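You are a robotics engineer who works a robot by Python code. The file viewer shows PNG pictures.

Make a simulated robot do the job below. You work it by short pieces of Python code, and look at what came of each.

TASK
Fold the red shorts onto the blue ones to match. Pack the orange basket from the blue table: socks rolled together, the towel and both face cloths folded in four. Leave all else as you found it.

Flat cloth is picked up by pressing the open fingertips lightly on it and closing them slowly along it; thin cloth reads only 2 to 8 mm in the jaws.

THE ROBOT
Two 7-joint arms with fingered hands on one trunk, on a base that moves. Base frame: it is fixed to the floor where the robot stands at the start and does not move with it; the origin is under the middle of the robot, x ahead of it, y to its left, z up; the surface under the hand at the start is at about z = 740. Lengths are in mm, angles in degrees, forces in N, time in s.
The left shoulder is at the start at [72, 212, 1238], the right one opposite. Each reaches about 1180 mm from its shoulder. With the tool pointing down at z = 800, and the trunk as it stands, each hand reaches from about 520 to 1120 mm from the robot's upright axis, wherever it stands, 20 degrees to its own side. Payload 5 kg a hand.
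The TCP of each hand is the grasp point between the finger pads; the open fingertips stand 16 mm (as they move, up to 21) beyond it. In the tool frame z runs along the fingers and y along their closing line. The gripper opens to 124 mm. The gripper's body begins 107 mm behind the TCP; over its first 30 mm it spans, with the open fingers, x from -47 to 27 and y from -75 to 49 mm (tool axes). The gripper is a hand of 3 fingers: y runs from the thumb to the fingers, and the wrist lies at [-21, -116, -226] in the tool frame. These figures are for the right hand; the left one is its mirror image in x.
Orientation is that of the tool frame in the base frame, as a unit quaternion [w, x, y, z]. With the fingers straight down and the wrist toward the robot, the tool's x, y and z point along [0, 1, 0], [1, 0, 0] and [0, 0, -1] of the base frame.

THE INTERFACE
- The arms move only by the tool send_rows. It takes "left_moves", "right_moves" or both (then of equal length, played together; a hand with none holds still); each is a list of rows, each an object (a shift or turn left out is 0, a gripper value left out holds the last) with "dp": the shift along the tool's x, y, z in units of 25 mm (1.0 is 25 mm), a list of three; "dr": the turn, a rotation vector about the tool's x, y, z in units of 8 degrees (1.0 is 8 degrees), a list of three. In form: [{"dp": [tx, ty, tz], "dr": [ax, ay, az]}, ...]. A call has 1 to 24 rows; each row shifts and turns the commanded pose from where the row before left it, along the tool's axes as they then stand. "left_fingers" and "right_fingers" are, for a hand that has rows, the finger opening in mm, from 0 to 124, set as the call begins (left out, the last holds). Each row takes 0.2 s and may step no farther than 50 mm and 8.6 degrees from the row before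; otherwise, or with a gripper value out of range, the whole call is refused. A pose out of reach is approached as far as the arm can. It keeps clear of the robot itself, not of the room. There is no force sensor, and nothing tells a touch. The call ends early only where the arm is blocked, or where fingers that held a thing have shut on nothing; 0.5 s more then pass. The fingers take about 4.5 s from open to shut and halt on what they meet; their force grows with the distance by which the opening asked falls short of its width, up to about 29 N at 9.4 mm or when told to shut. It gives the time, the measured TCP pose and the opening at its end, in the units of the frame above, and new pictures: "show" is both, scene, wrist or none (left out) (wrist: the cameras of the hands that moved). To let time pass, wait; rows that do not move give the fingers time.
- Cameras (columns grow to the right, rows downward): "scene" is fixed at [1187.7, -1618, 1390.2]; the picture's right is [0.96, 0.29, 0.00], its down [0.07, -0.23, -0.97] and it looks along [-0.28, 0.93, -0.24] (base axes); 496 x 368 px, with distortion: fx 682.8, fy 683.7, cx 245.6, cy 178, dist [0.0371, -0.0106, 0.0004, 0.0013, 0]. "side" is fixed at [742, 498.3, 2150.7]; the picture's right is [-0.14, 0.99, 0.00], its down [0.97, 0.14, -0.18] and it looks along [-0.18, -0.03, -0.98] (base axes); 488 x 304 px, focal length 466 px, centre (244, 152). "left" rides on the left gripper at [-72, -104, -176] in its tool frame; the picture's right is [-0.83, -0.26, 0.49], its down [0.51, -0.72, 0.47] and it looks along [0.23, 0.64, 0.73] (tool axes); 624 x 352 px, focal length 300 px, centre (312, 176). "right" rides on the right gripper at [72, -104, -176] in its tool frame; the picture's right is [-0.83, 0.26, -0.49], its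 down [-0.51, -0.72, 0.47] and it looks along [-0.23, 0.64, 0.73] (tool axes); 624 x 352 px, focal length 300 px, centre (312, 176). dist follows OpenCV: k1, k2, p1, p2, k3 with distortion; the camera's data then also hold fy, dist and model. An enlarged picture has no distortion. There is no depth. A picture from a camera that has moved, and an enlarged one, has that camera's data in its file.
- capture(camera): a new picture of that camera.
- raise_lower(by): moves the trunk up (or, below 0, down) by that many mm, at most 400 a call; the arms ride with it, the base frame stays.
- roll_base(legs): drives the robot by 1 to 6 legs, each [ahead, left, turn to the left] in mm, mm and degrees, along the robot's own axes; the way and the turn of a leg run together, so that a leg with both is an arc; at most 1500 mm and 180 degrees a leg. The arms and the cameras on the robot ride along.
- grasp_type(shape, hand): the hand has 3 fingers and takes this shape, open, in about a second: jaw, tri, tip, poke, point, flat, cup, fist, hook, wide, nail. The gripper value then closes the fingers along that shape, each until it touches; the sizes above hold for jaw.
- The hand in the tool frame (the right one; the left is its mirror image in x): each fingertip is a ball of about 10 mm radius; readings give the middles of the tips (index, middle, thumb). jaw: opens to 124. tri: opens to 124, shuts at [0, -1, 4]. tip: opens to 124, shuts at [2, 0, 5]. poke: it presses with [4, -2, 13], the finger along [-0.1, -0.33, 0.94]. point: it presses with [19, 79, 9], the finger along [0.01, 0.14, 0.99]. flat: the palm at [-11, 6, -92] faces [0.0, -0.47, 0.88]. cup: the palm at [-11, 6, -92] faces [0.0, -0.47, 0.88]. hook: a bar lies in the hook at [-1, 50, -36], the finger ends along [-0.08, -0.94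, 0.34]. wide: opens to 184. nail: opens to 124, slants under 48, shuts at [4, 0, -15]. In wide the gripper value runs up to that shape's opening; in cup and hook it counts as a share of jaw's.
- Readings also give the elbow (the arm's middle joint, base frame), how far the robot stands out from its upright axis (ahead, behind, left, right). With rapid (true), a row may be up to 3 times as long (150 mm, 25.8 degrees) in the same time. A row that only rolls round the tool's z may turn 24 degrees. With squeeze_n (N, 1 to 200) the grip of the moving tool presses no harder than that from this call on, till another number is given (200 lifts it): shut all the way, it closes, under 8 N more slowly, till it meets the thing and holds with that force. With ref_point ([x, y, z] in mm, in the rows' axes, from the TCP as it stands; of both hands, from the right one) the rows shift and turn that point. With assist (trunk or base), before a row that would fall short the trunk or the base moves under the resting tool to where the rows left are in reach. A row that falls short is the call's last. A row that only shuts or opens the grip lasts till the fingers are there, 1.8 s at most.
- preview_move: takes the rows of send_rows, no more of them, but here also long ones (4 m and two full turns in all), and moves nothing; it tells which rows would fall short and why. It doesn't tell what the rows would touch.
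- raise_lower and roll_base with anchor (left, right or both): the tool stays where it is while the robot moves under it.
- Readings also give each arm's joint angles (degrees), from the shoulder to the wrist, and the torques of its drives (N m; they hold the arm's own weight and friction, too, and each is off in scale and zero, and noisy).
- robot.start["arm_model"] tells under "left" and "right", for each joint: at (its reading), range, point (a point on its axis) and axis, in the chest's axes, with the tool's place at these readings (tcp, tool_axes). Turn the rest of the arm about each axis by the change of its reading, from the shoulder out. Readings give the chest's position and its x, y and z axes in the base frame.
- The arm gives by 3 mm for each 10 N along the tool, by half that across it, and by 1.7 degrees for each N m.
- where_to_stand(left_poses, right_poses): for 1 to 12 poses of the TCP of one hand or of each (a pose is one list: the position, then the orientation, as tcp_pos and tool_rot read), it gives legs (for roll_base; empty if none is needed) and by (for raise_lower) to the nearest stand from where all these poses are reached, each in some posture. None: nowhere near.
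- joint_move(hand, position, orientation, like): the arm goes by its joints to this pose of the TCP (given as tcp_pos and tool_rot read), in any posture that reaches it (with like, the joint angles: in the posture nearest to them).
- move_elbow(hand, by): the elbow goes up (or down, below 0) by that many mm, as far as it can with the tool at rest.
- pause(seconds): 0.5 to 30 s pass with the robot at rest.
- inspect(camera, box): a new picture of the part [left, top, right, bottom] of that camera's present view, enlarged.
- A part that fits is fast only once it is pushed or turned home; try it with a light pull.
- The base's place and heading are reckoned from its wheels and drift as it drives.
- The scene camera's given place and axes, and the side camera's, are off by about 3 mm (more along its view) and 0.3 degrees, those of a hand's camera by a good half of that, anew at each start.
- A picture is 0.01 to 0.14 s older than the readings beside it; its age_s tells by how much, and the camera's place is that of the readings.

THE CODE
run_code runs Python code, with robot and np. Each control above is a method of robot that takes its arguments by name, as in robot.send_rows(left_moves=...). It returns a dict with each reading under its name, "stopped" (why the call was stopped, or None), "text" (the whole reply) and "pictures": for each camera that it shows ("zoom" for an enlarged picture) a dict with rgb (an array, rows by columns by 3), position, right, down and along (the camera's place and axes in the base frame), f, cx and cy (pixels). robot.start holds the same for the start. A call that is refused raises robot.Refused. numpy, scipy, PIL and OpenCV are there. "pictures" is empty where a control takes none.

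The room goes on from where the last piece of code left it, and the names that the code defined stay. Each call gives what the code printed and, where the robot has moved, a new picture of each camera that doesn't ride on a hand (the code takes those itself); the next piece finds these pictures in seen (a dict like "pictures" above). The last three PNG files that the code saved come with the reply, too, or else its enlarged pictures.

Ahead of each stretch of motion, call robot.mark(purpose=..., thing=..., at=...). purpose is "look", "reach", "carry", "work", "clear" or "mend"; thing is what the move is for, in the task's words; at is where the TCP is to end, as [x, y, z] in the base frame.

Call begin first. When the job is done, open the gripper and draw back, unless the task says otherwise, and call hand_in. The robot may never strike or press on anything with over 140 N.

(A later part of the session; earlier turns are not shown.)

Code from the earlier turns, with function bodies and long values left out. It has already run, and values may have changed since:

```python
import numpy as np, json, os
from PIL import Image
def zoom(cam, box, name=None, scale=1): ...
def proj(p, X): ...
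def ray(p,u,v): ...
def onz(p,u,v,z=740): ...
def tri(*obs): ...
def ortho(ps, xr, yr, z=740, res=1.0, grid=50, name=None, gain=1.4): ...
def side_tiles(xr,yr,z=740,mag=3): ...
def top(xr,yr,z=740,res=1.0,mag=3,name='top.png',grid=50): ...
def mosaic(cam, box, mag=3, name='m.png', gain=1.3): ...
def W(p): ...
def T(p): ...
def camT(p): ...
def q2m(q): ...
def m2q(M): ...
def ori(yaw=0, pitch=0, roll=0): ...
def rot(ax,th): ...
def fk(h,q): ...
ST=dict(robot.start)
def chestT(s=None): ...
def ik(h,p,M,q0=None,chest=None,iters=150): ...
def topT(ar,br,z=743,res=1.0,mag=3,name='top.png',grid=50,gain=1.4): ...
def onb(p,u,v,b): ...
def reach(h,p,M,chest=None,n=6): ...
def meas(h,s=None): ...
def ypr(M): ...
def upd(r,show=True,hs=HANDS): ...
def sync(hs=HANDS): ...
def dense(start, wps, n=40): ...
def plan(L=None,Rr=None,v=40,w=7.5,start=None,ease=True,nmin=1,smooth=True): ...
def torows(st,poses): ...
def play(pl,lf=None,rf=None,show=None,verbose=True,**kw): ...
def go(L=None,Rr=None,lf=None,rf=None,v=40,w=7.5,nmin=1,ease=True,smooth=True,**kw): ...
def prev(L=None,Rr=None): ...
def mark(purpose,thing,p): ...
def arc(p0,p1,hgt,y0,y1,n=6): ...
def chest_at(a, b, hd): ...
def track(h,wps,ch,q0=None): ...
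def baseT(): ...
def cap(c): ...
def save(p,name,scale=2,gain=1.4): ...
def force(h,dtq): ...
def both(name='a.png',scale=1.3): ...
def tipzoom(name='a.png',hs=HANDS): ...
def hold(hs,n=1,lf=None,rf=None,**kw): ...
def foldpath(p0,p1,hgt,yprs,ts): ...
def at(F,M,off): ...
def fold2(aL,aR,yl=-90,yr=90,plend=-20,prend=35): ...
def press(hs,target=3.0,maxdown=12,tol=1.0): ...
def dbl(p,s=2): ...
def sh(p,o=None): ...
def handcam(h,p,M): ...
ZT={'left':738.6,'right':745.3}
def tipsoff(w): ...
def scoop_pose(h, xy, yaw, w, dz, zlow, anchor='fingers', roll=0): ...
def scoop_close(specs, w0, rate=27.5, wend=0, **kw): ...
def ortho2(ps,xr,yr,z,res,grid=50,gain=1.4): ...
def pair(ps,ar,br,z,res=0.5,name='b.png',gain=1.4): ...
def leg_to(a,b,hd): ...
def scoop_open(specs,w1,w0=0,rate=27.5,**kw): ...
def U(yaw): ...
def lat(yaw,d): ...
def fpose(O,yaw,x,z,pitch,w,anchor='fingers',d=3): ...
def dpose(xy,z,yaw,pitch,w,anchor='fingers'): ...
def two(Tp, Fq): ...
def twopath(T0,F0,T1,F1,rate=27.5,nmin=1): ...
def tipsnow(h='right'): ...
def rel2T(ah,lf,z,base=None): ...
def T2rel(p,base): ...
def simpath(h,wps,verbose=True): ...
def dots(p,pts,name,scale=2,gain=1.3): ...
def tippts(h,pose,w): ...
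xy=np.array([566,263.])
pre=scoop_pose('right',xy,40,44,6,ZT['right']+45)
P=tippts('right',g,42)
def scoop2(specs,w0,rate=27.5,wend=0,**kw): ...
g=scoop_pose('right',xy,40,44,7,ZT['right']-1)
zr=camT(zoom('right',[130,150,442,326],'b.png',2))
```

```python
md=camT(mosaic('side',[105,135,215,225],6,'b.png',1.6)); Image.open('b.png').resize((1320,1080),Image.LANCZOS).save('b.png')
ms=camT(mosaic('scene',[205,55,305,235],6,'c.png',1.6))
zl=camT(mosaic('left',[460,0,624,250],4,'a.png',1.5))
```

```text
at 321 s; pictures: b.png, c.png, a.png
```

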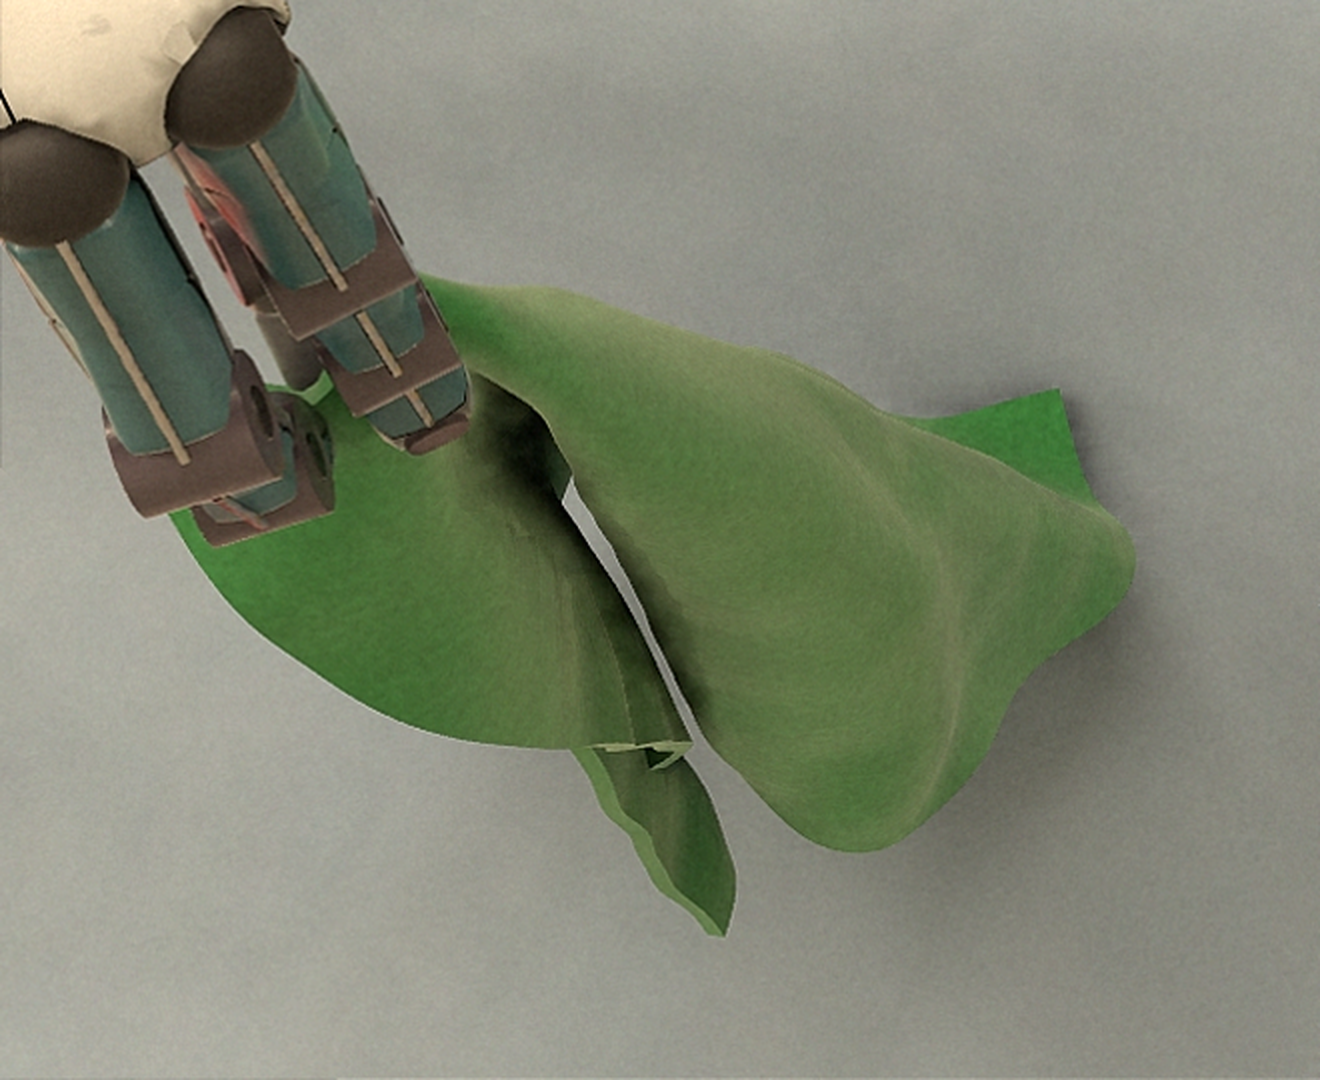

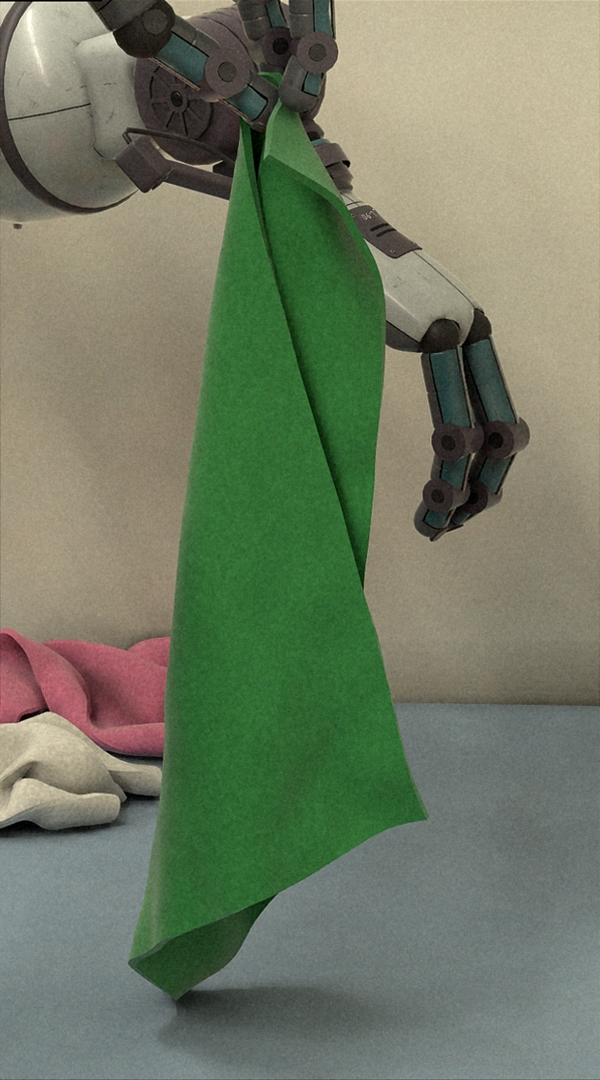

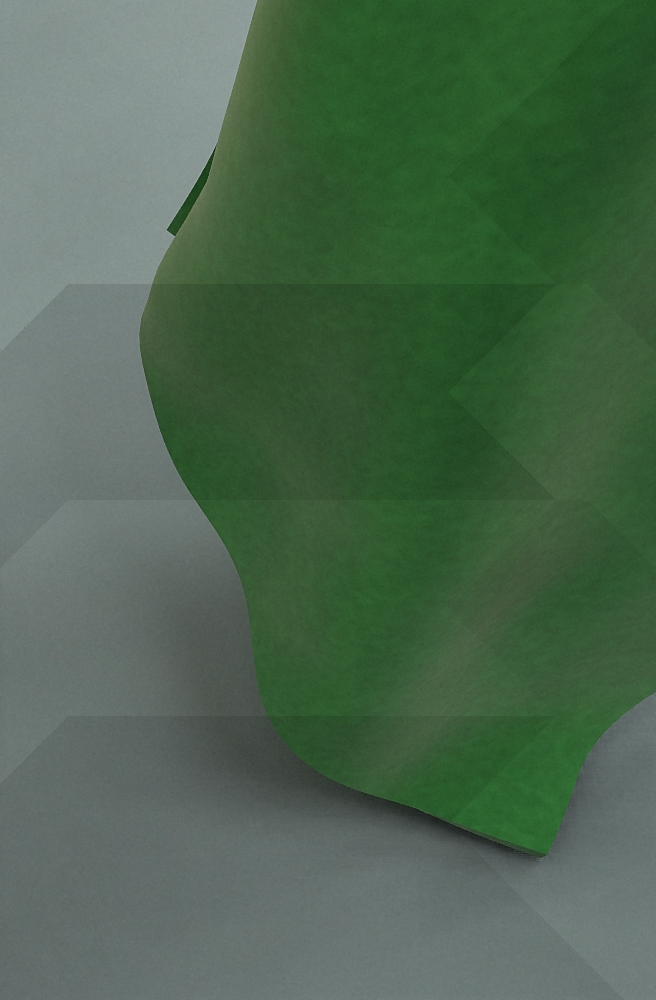

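```python
print('X',tri((ms,428,820),(md,722/2,936/2)),tri((ms,428,820),(md,722/2,936/2),(zl,170,233)),tri((ms,428,820),(zl,170,233)))
print('D',tri((ms,178,998),(md,1059/2,389/2)),tri((ms,178,998),(zl,546,855)), onz(zl,546,855,ZT['left']+5))
print('edge',tri((ms,398,735),(md,640/2,840/2)),tri((ms,375,640),(md,585/2,750/2)),tri((ms,385,650),(md,585/2,750/2)))
print('low edge',tri((ms,380,830),(md,735/2,875/2)),tri((ms,350,848),(md,712/2,800/2)))
print('bulge',tri((ms,385,300),(md,450/2,735/2)), 'C2?',tri((ms,363,590),(md,690/2,745/2)))
```

```text
X (array([751.7, 108.1, 859.3]), [0.9779096828601628, 0.9779096828602445]) (array([752. , 113.4, 854.6]), [3.485476590505966, 5.994037706066081, 6.558053790694982]) (array([750.3, 122.7, 855.3]), [0.06696975825262755, 0.06696975825265207])
D (array([617.4, 182.1, 741.4]), [2.950057025922862, 2.9500570259230003]) (array([617.3, 191.9, 737.7]), [2.129027623548239, 2.129027623547983]) [614.9 194.4 743.6]
edge (array([734.4,  98.6, 904.8]), [1.447400852155067, 1.4474008521551769]) (array([720.5,  96.5, 952.9]), [3.781854544450722, 3.7818545444506526]) (array([722.8,  95.7, 948.4]), [6.462509389235203, 6.462509389235346])
low edge (array([732.7, 110.6, 852.7]), [5.7732109515687995, 5.773210951568697]) (array([716.3, 105. , 844.8]), [3.8576542574394903, 3.8576542574395187])
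bulge (array([ 727.8,  102.2, 1117.4]), [0.27175307040544144, 0.2717530704055556]) C2? (array([718.3, 121.9, 971.7]), [1.0573044672606773, 1.0573044672606966])
at 321 s; pictures: none, as the robot has not moved
```

```python
wp=[((685,150,1215),ori(58,36)),((690,120,1160),ori(86,30)),((685,-40,975),ori(92,25)),((675,-215,790),ori(88,22)),((675,-235,772),ori(88,22))]
o=simpath('right',wp)
for x in o[::3]: print(round(x[0]),x[1].round(),x[3].round())
r=prev(Rr=wp)
print(ST['trunk travel left (down, up)'])
```

```text
right maxerr 0 elbow max b -245 min z 981 end elbow [ 253. -433. 1011.] q [ 36.  42. -22.  74. 106. -81. -92.]
0 [ 391. -245.  981.] [ 51.  17. -32. 137.  15. -84.  27.]
0 [ 395. -293. 1006.] [ 54.  23. -29. 130.  44. -68.  12.]
0 [ 409. -329. 1041.] [ 58.  28. -30. 118.  76. -64. -14.]
0 [ 402. -345. 1045.] [ 58.  30. -30. 107.  95. -72. -38.]
0 [ 349. -383. 1028.] [ 50.  35. -28. 103. 100. -75. -52.]
0 [ 306. -411. 1020.] [ 44.  39. -26.  96. 103. -78. -65.]
0 [ 267. -430. 1015.] [ 39.  42. -24.  88. 105. -79. -77.]
0 [ 251. -434. 1012.] [ 36.  43. -22.  76. 106. -81. -90.]
every row is in reach
right fingertips at the last pose, as now bent (base frame): [[702.0, -73.0, 768.0], [727.0, -70.0, 767.0], [714.0, -86.0, 763.0]]
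[-523.0, 41.0]
at 321 s; pictures: scene, side
```

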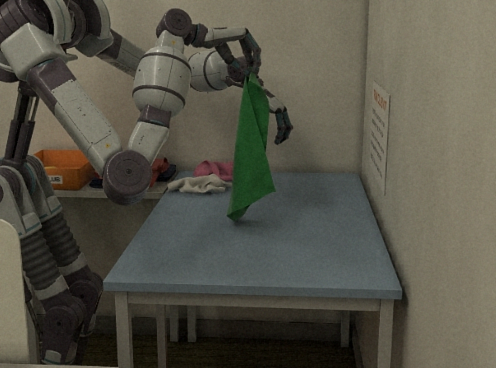

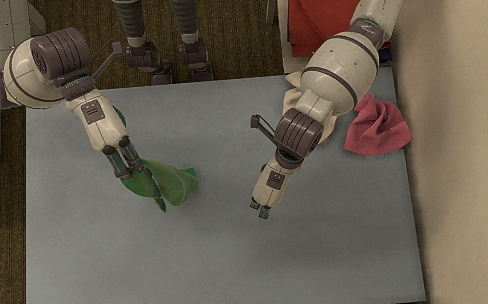

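```python
mark('work','green towel',wp[-1][0])
r=go(Rr=wp,v=36,w=7)
ps,raw=topT([480,900],[-330,330],z=760,res=0.55,mag=4,name='b.png')
m=mosaic('scene',[170,150,350,280],6,'c.png',1.5)
```

```text
R p=[ 674.9 -233.6  770.9] ypr=[88.1 22.2  0. ] err=[-0.1  1.4 -1.1] w=0.0 tips=[[8.2, 3.7, 4.7], [-16.5, 1.6, 5.2], [-0.7, -10.8, 3.7]] elb=[ 253. -428. 1006.]
t 327.2 stopped: None
at 327 s; pictures: scene, side, b.png, c.png
```

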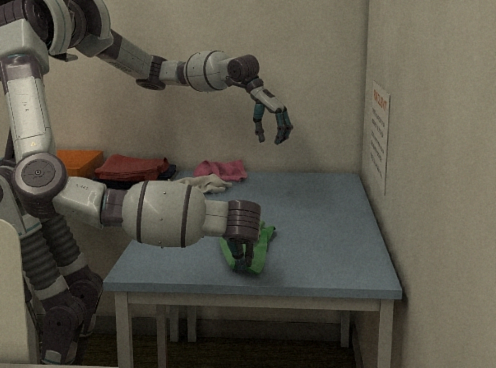

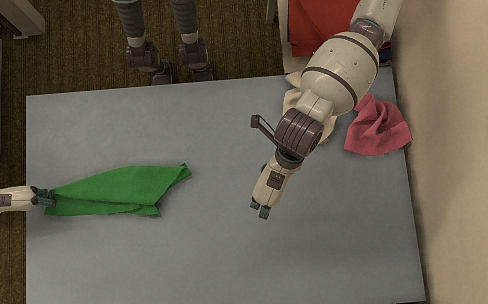

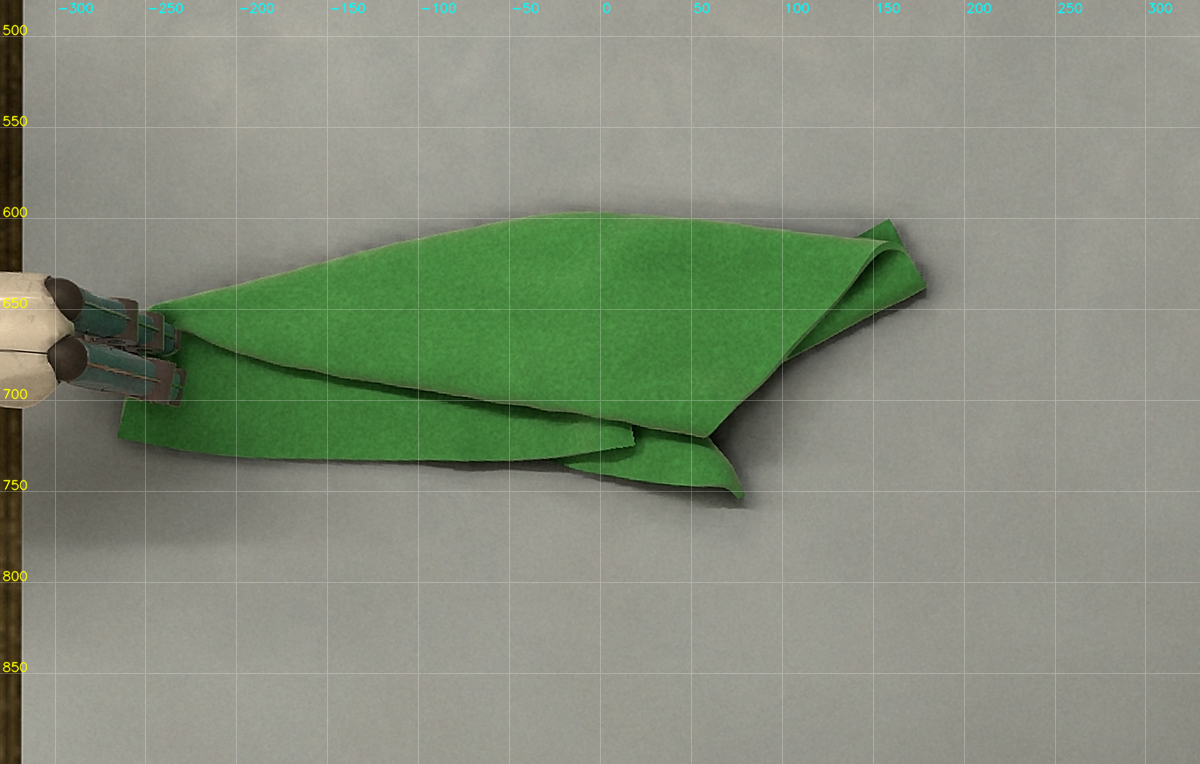

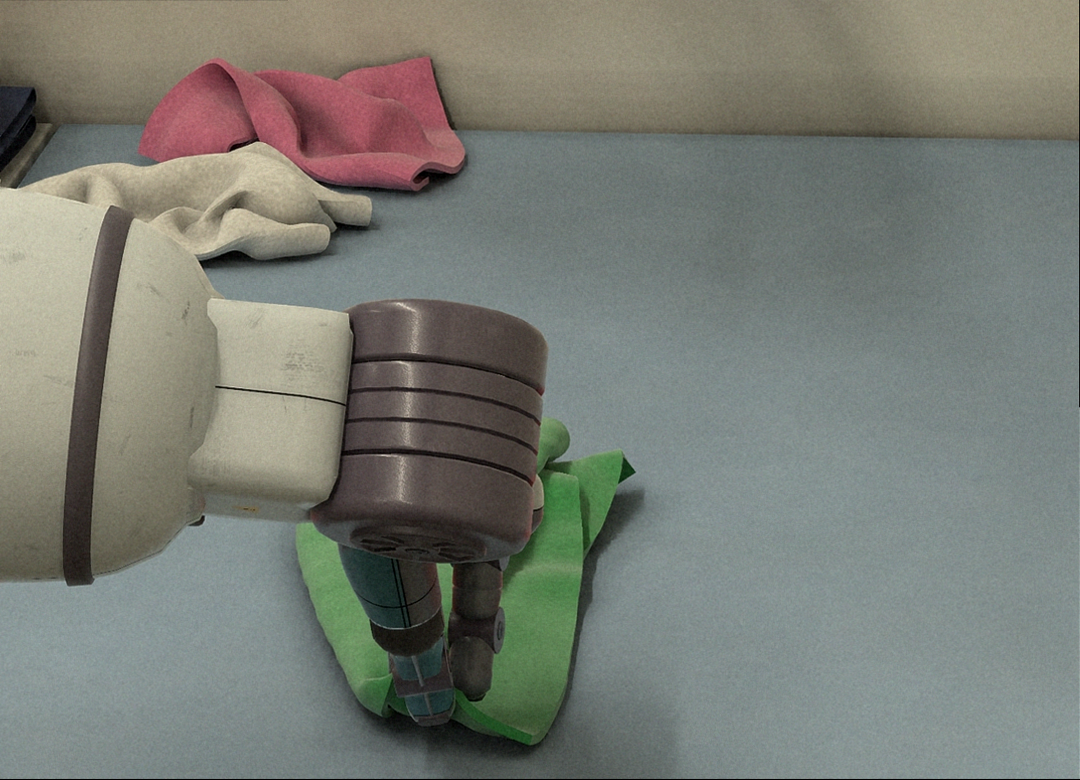

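```python
l,rr=both('a.png',1.3)
md=camT(mosaic('side',[100,190,175,230],6,'b.png',1.6)); Image.open('b.png').resize((1350,720),Image.LANCZOS).save('b.png')
ms=camT(mosaic('scene',[245,212,290,262],6,'c.png',1.6)); Image.open('c.png').resize((810,900),Image.LANCZOS).save('c.png')
```

```text
at 327 s; pictures: a.png, b.png, c.png
```

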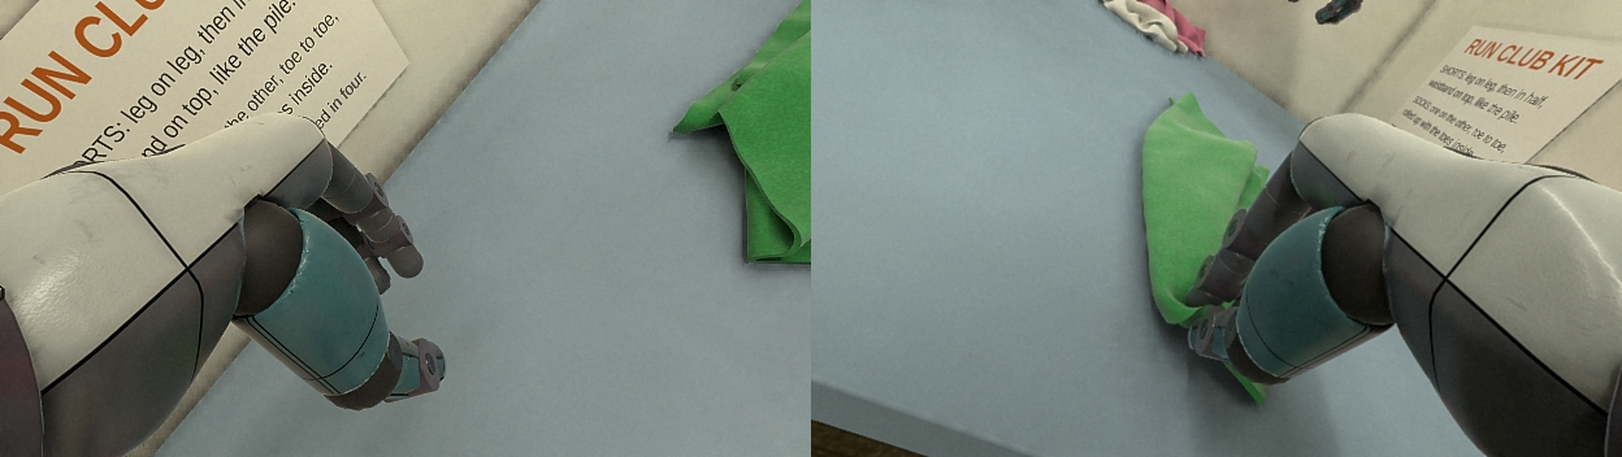

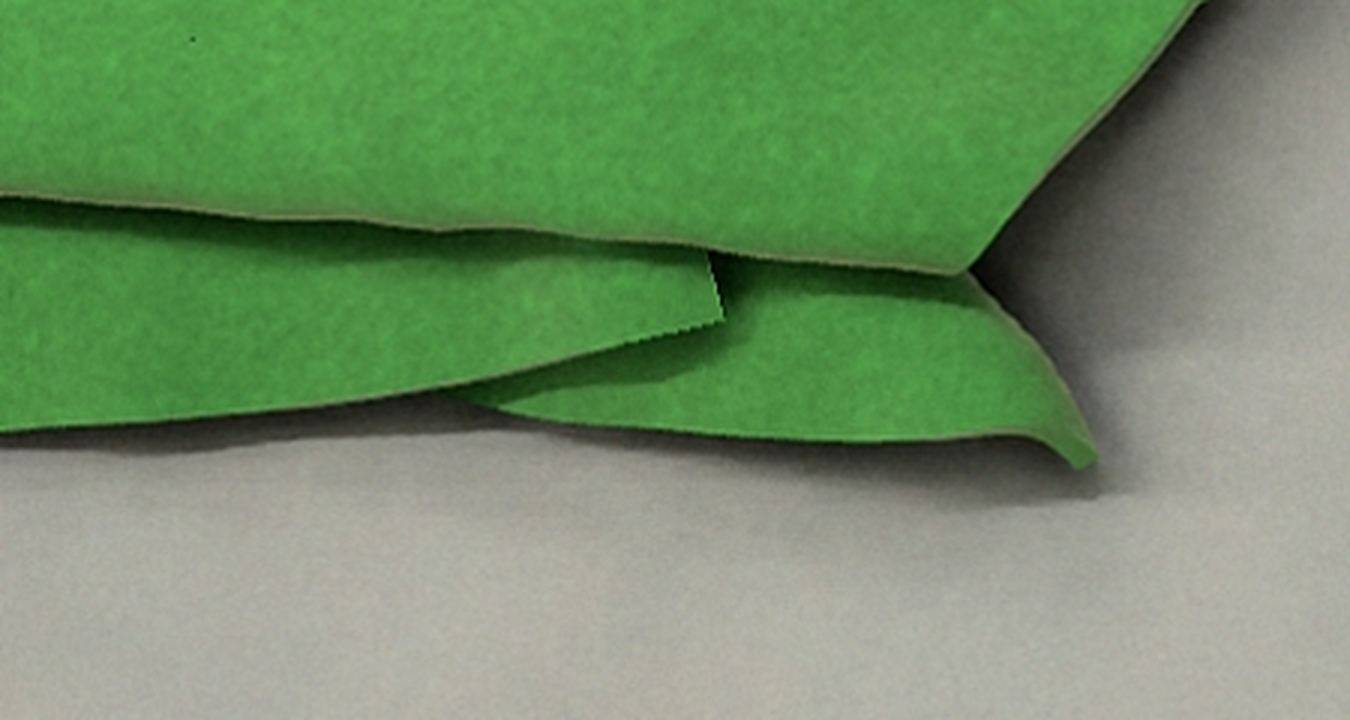

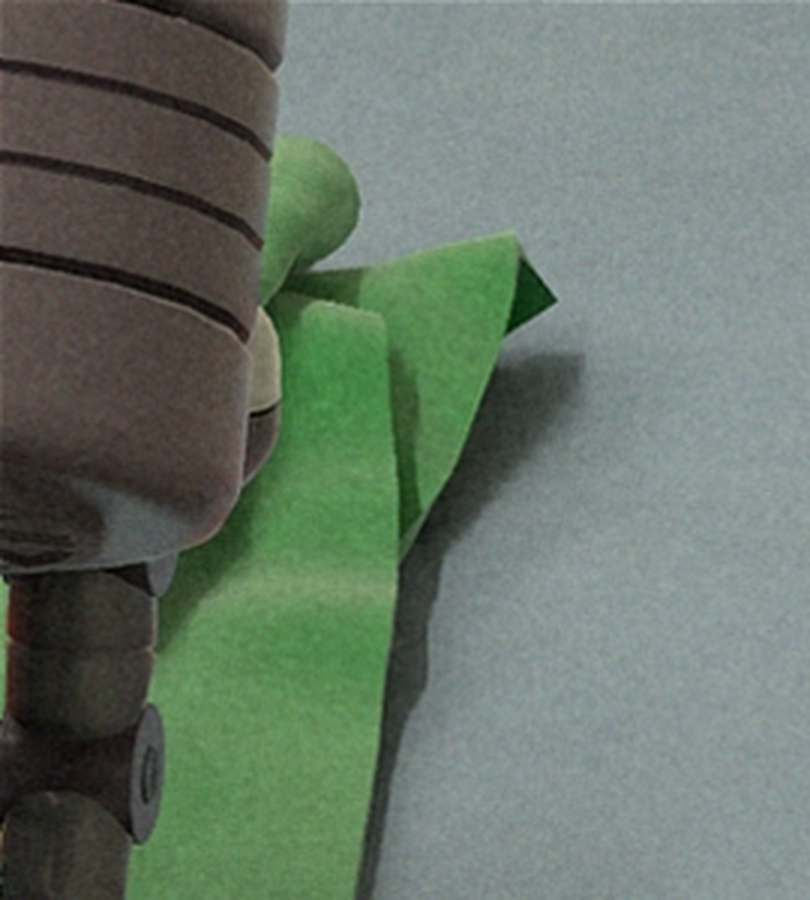

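```python
zl=camT(mosaic('left',[500,0,624,220],5,'a.png',1.7))
zr=camT(zoom('right',[230,50,390,170])); save(zr,'c.png',2.2,1.2)
md=camT(mosaic('side',[125,155,200,225],6,'b.png',1.6)); Image.open('b.png').resize((1125,1050),Image.LANCZOS).save('b.png')
```

```text
at 327 s; pictures: a.png, c.png, b.png
```

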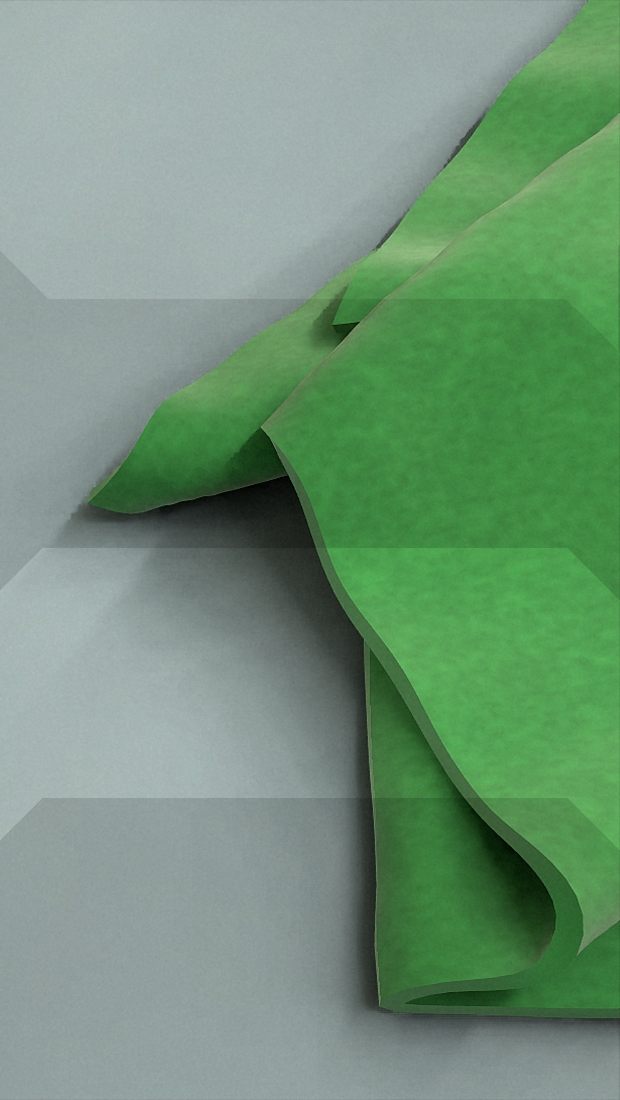

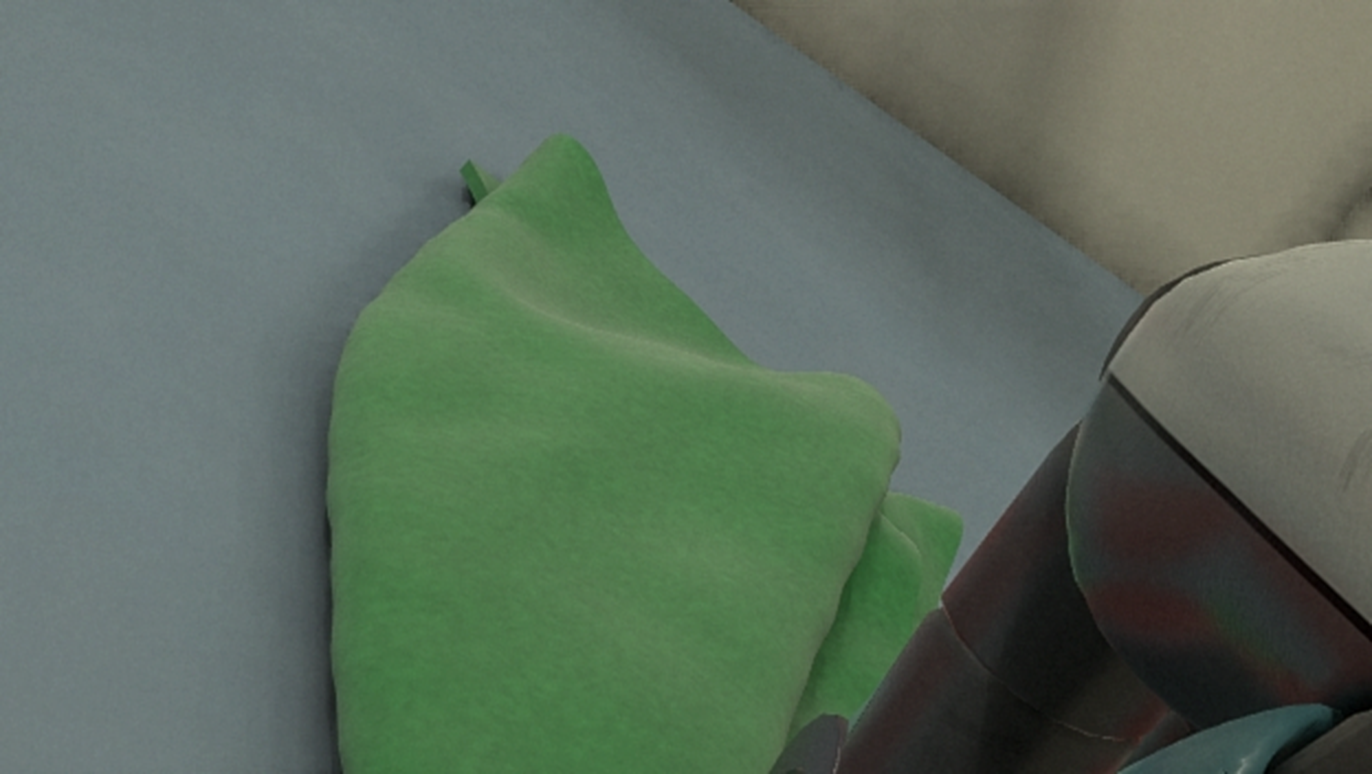

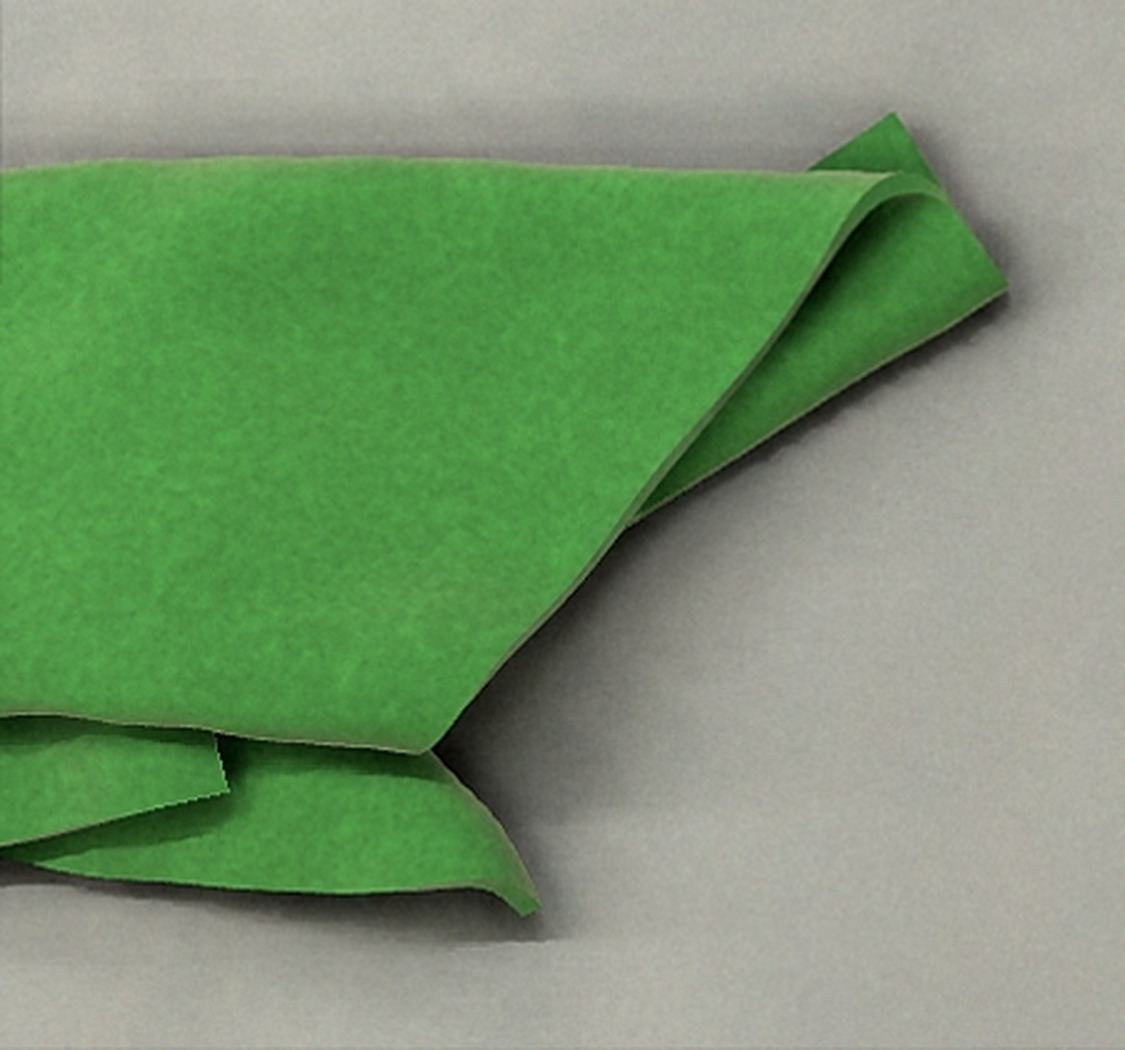

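```python
def tri_l(*obs,off=(0,-7,4)):
    # left-hand camera shifted into the side camera's frame
    o2=[]
    for p,u,v in obs:
        if np.linalg.norm(p['position'][:2]-np.array([835,319]))>30 and p['position'][1]>-1000:
            p=dict(p); p['position']=p['position']+np.array(off)
        o2.append((p,u,v))
    X,res=tri(*o2); return X.round(1),np.round(res,1)
k=2.5
print('N',tri_l((md,428/k,750/k),(zl,262,428)))
print('C2',tri_l((md,229/k,792/k),(zl,333,325)), tri((md,229/k,792/k),(ms,386/3,318/3)))
print('X',tri_l((md,535/k,912/k),(zl,90,502)), tri((md,535/k,912/k),(ms,556/3,300/3)))
print('fold low',tri_l((md,1007/k,288/k),(zl,380,1008)))
print('top near',tri_l((md,888/k,175/k),(zl,582,925)))
print('mid',tri_l((md,625/k,527/k),(zl,395,680)),tri_l((md,520/k,645/k),(zl,325,555)))
```

```text
N (array([721.8,  61.2, 768.1]), array([1.6, 1.6]))
C2 (array([726.3,  20.3, 761.1]), array([1.7, 1.7])) (array([725.5,  21.2, 769.4]), [0.0003211560873185276, 0.0003211560874323504])
X (array([753.8,  76.6, 744.4]), array([1.7, 1.7])) (array([752.2,  77.2, 754.5]), [0.8868791455330168, 0.8868791455331515])
fold low (array([635.1, 177.3, 734.9]), array([1.3, 1.3]))
top near (array([614.4, 157.7, 763.9]), array([1.1, 1.1]))
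mid (array([674.7,  94.8, 729.2]), array([0.9, 0.9])) (array([699.5,  75.6, 744.4]), array([0.5, 0.5]))
at 327 s; pictures: none, as the robot has not moved
```

```python
def hp(h,xy,z,yaw,pitch,w,anchor='fingers',roll=0):
    t,f=tipsoff(w); return at([xy[0],xy[1],ZT[h]+z],ori(yaw,pitch,roll),{'fingers':f,'thumb':t,'mid':(t+f)/2}[anchor])
pre=hp('left',(757,-42),75,-8,-25,22)
wp=[((750,150,900),ori(-16,-12)),pre]
o=simpath('left',wp+[hp('left',(730,-42),9,-8,-40,10)])
r=prev(L=wp+[hp('left',(730,-42),9,-8,-40,10)])
mark('reach','green towel',hp('left',(730,-42),9,-8,-40,10)[0])
r=go(L=wp,lf=22)
l,rr=both('a.png',1.3)
zl=camT(zoom('left',[230,150,542,326],'b.png',2))
```

```text
left maxerr 0 elbow max b 701 min z 1029 end elbow [ 468.  286. 1030.] q [ 63.   2. -58.  62.  42. -93.  40.]
every row is in reach
left fingertips at the last pose, as now bent (base frame): [[733.0, 117.0, 738.0], [732.0, 141.0, 738.0], [687.0, 121.0, 777.0]]
L p=[741.1 -39.3 826.1] ypr=[ -7.9 -25.   -0. ] err=[ 0.4  0.4 -0.7] w=22.3 tips=[[-7.3, 19.8, 4.7], [16.2, 21.0, 5.0], [-0.1, -21.5, 3.5]] elb=[ 467.  333. 1029.]
t 330.4 stopped: None
at 330 s; pictures: scene, side, a.png, b.png
```

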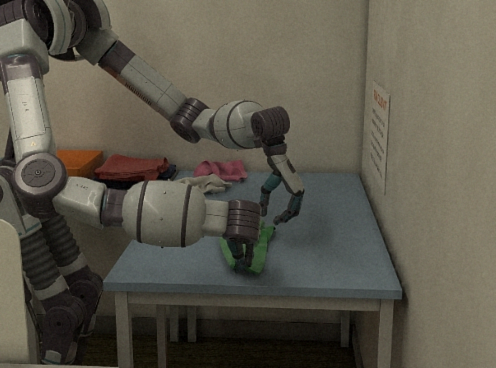

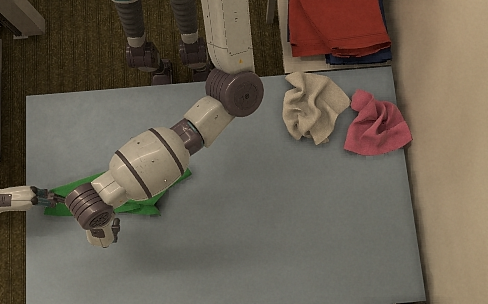

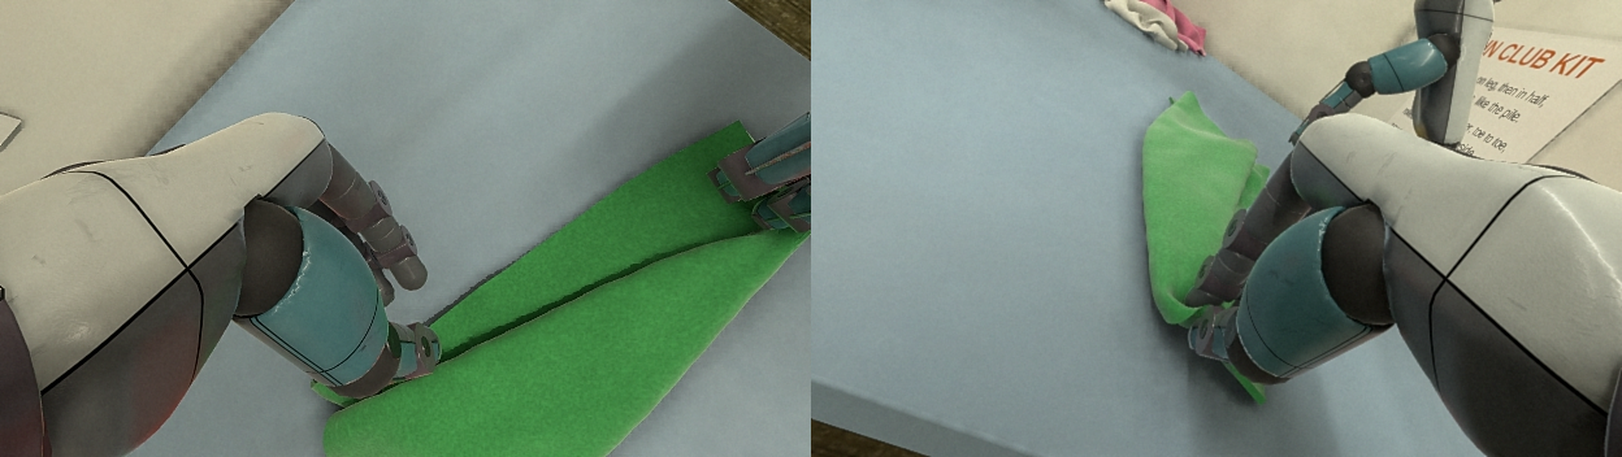

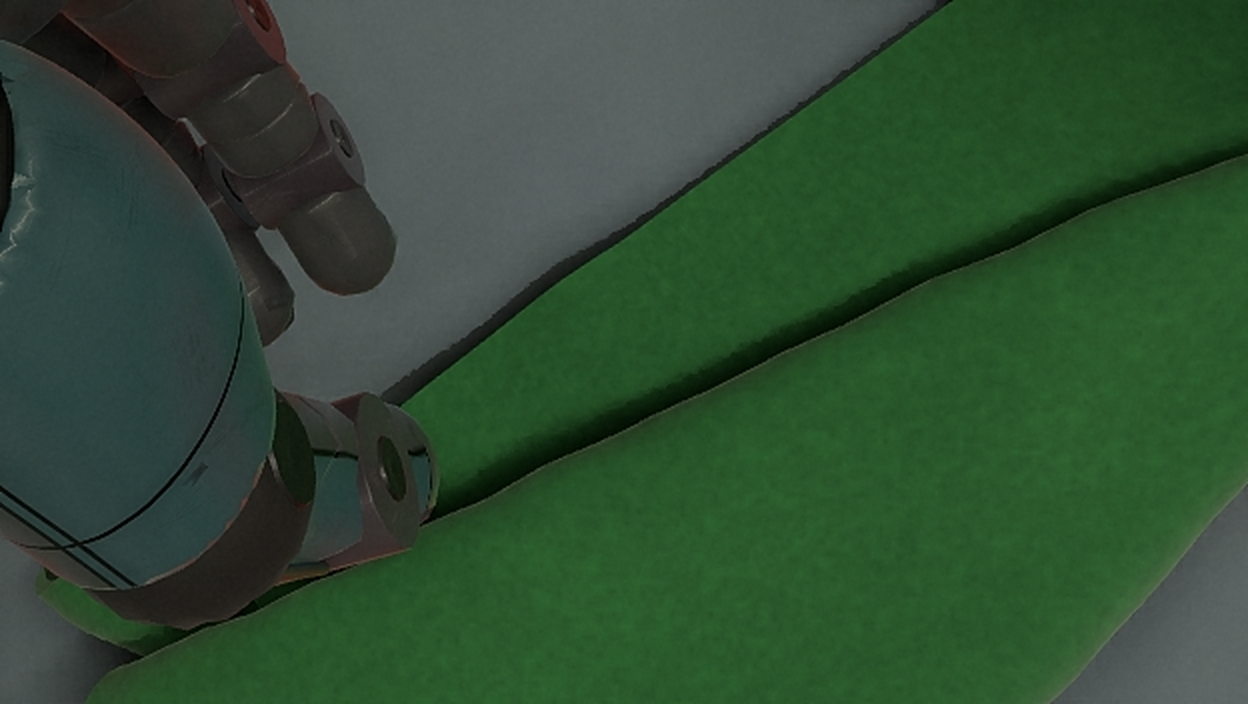

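```python
mark('work','green towel',(680,-226,850))
r=go(Rr=[((680,-226,850),ori(86,15,-10))],v=25)
l,rr=both('a.png',1.3)
zl=camT(zoom('left',[230,150,542,326],'b.png',2))
ms=camT(mosaic('scene',[225,195,305,265],6,'c.png',1.6)); Image.open('c.png').resize((1200,1050),Image.LANCZOS).save('c.png')
```

```text
R p=[ 680.5 -225.6  849.1] ypr=[ 85.8  14.8 -10. ] err=[ 0.5  0.4 -0.9] w=0.0 tips=[[8.2, 3.7, 4.7], [-16.5, 1.6, 5.2], [-0.7, -10.8, 3.7]] elb=[ 213. -467. 1028.]
t 331.8 stopped: None
at 332 s; pictures: scene, side, a.png, b.png, c.png
```

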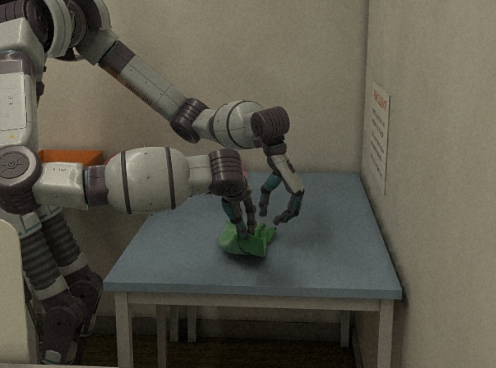

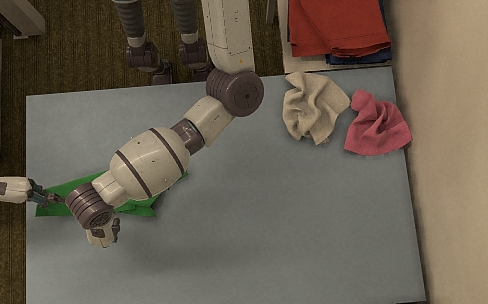

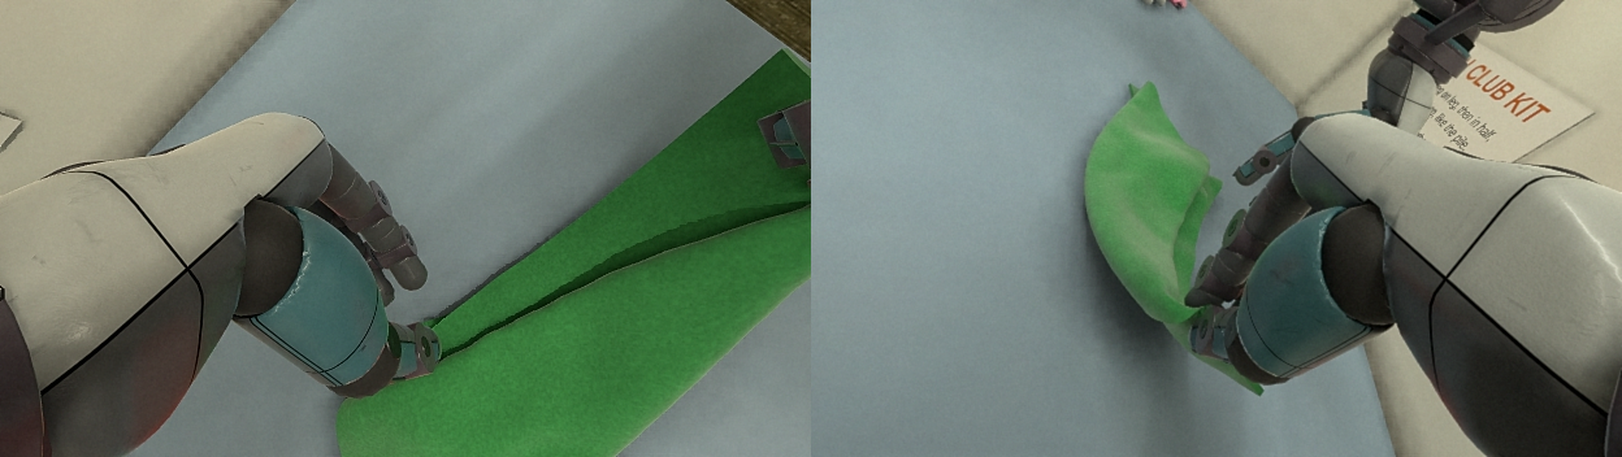

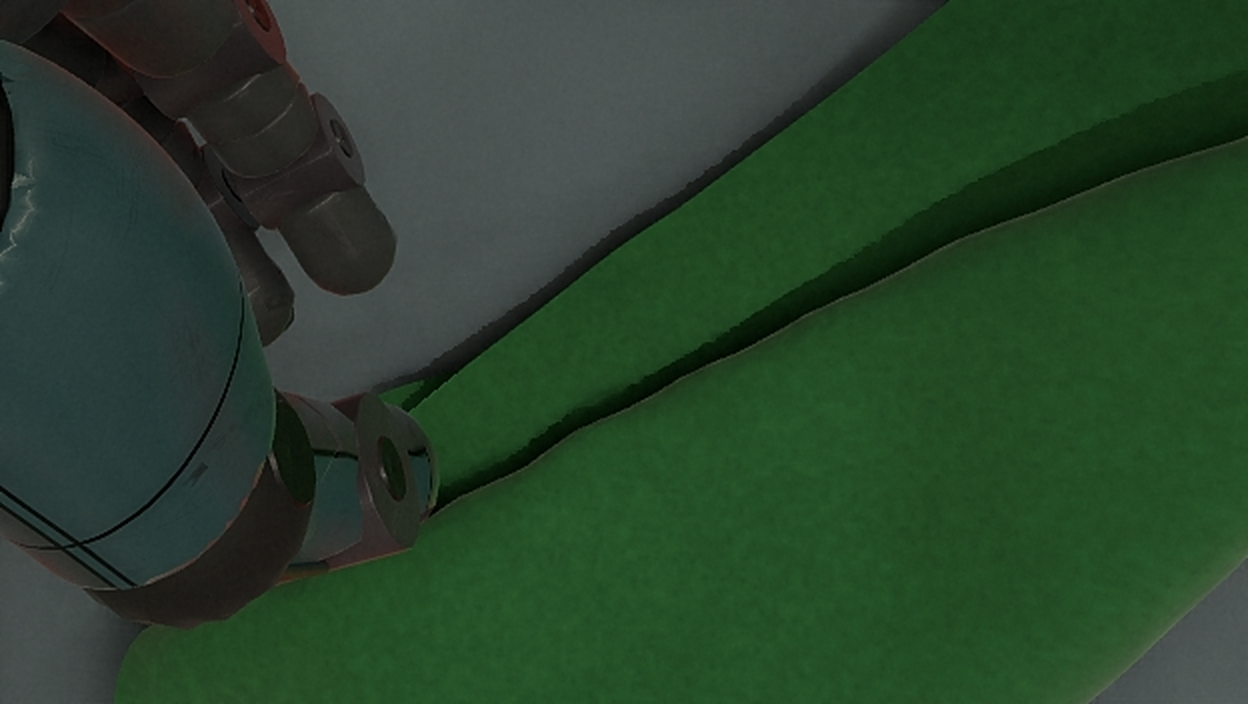

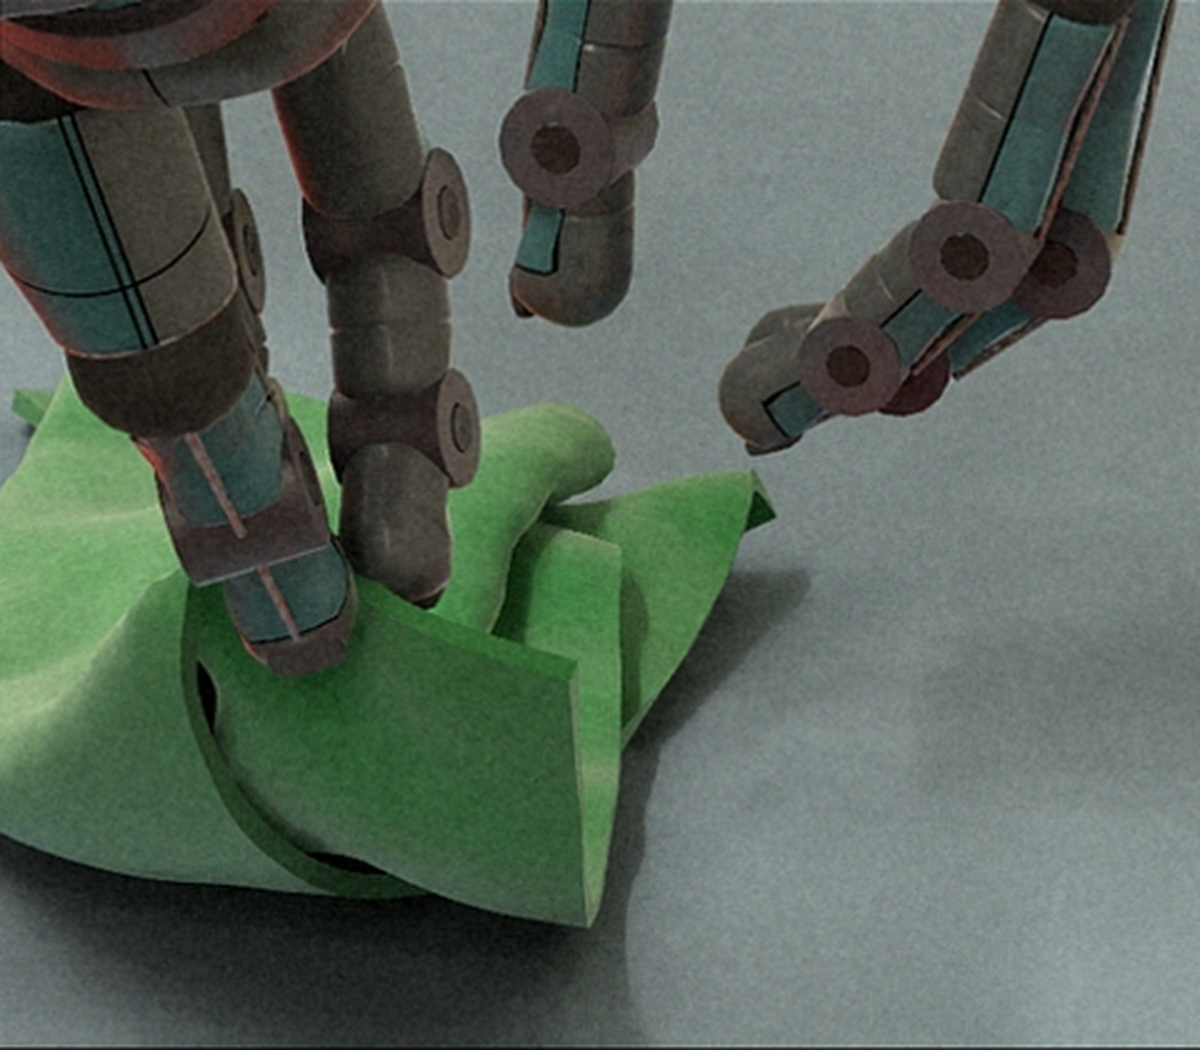

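```python
for u,v in [(410,410),(460,368),(540,310),(620,250),(720,178),(830,97)]: print('edge',onz(zl,u/2,v/2,ZT['left']+11).round())
for u,v in [(440,505),(520,467),(600,420),(720,360),(830,302),(950,245)]: print('nose',onz(zl,u/2,v/2,ZT['left']+28).round())
for u,v in [(380,392),(430,380)]: print('Xedge',onz(zl,u/2,v/2,ZT['left']+8).round())
pair([l],[620,800],[-220,60],ZT['left']+12,0.25,'b.png')
print(onz(ms,620/2.5,547/2.5,767),onz(ms,774/2.5,517/2.5,754))
```

```text
edge [729. -25. 750.]
edge [730. -41. 750.]
edge [730. -64. 750.]
edge [730. -87. 750.]
edge [ 730. -114.  750.]
edge [ 729. -144.  750.]
nose [708. -24. 767.]
nose [705. -43. 767.]
nose [703. -63. 767.]
nose [699. -91. 767.]
nose [ 696. -115.  767.]
nose [ 692. -140.  767.]
Xedge [737. -21. 747.]
Xedge [732. -32. 747.]
[725.5  12.3 767. ] [753.6  71.5 754. ]
at 332 s; pictures: b.png
```

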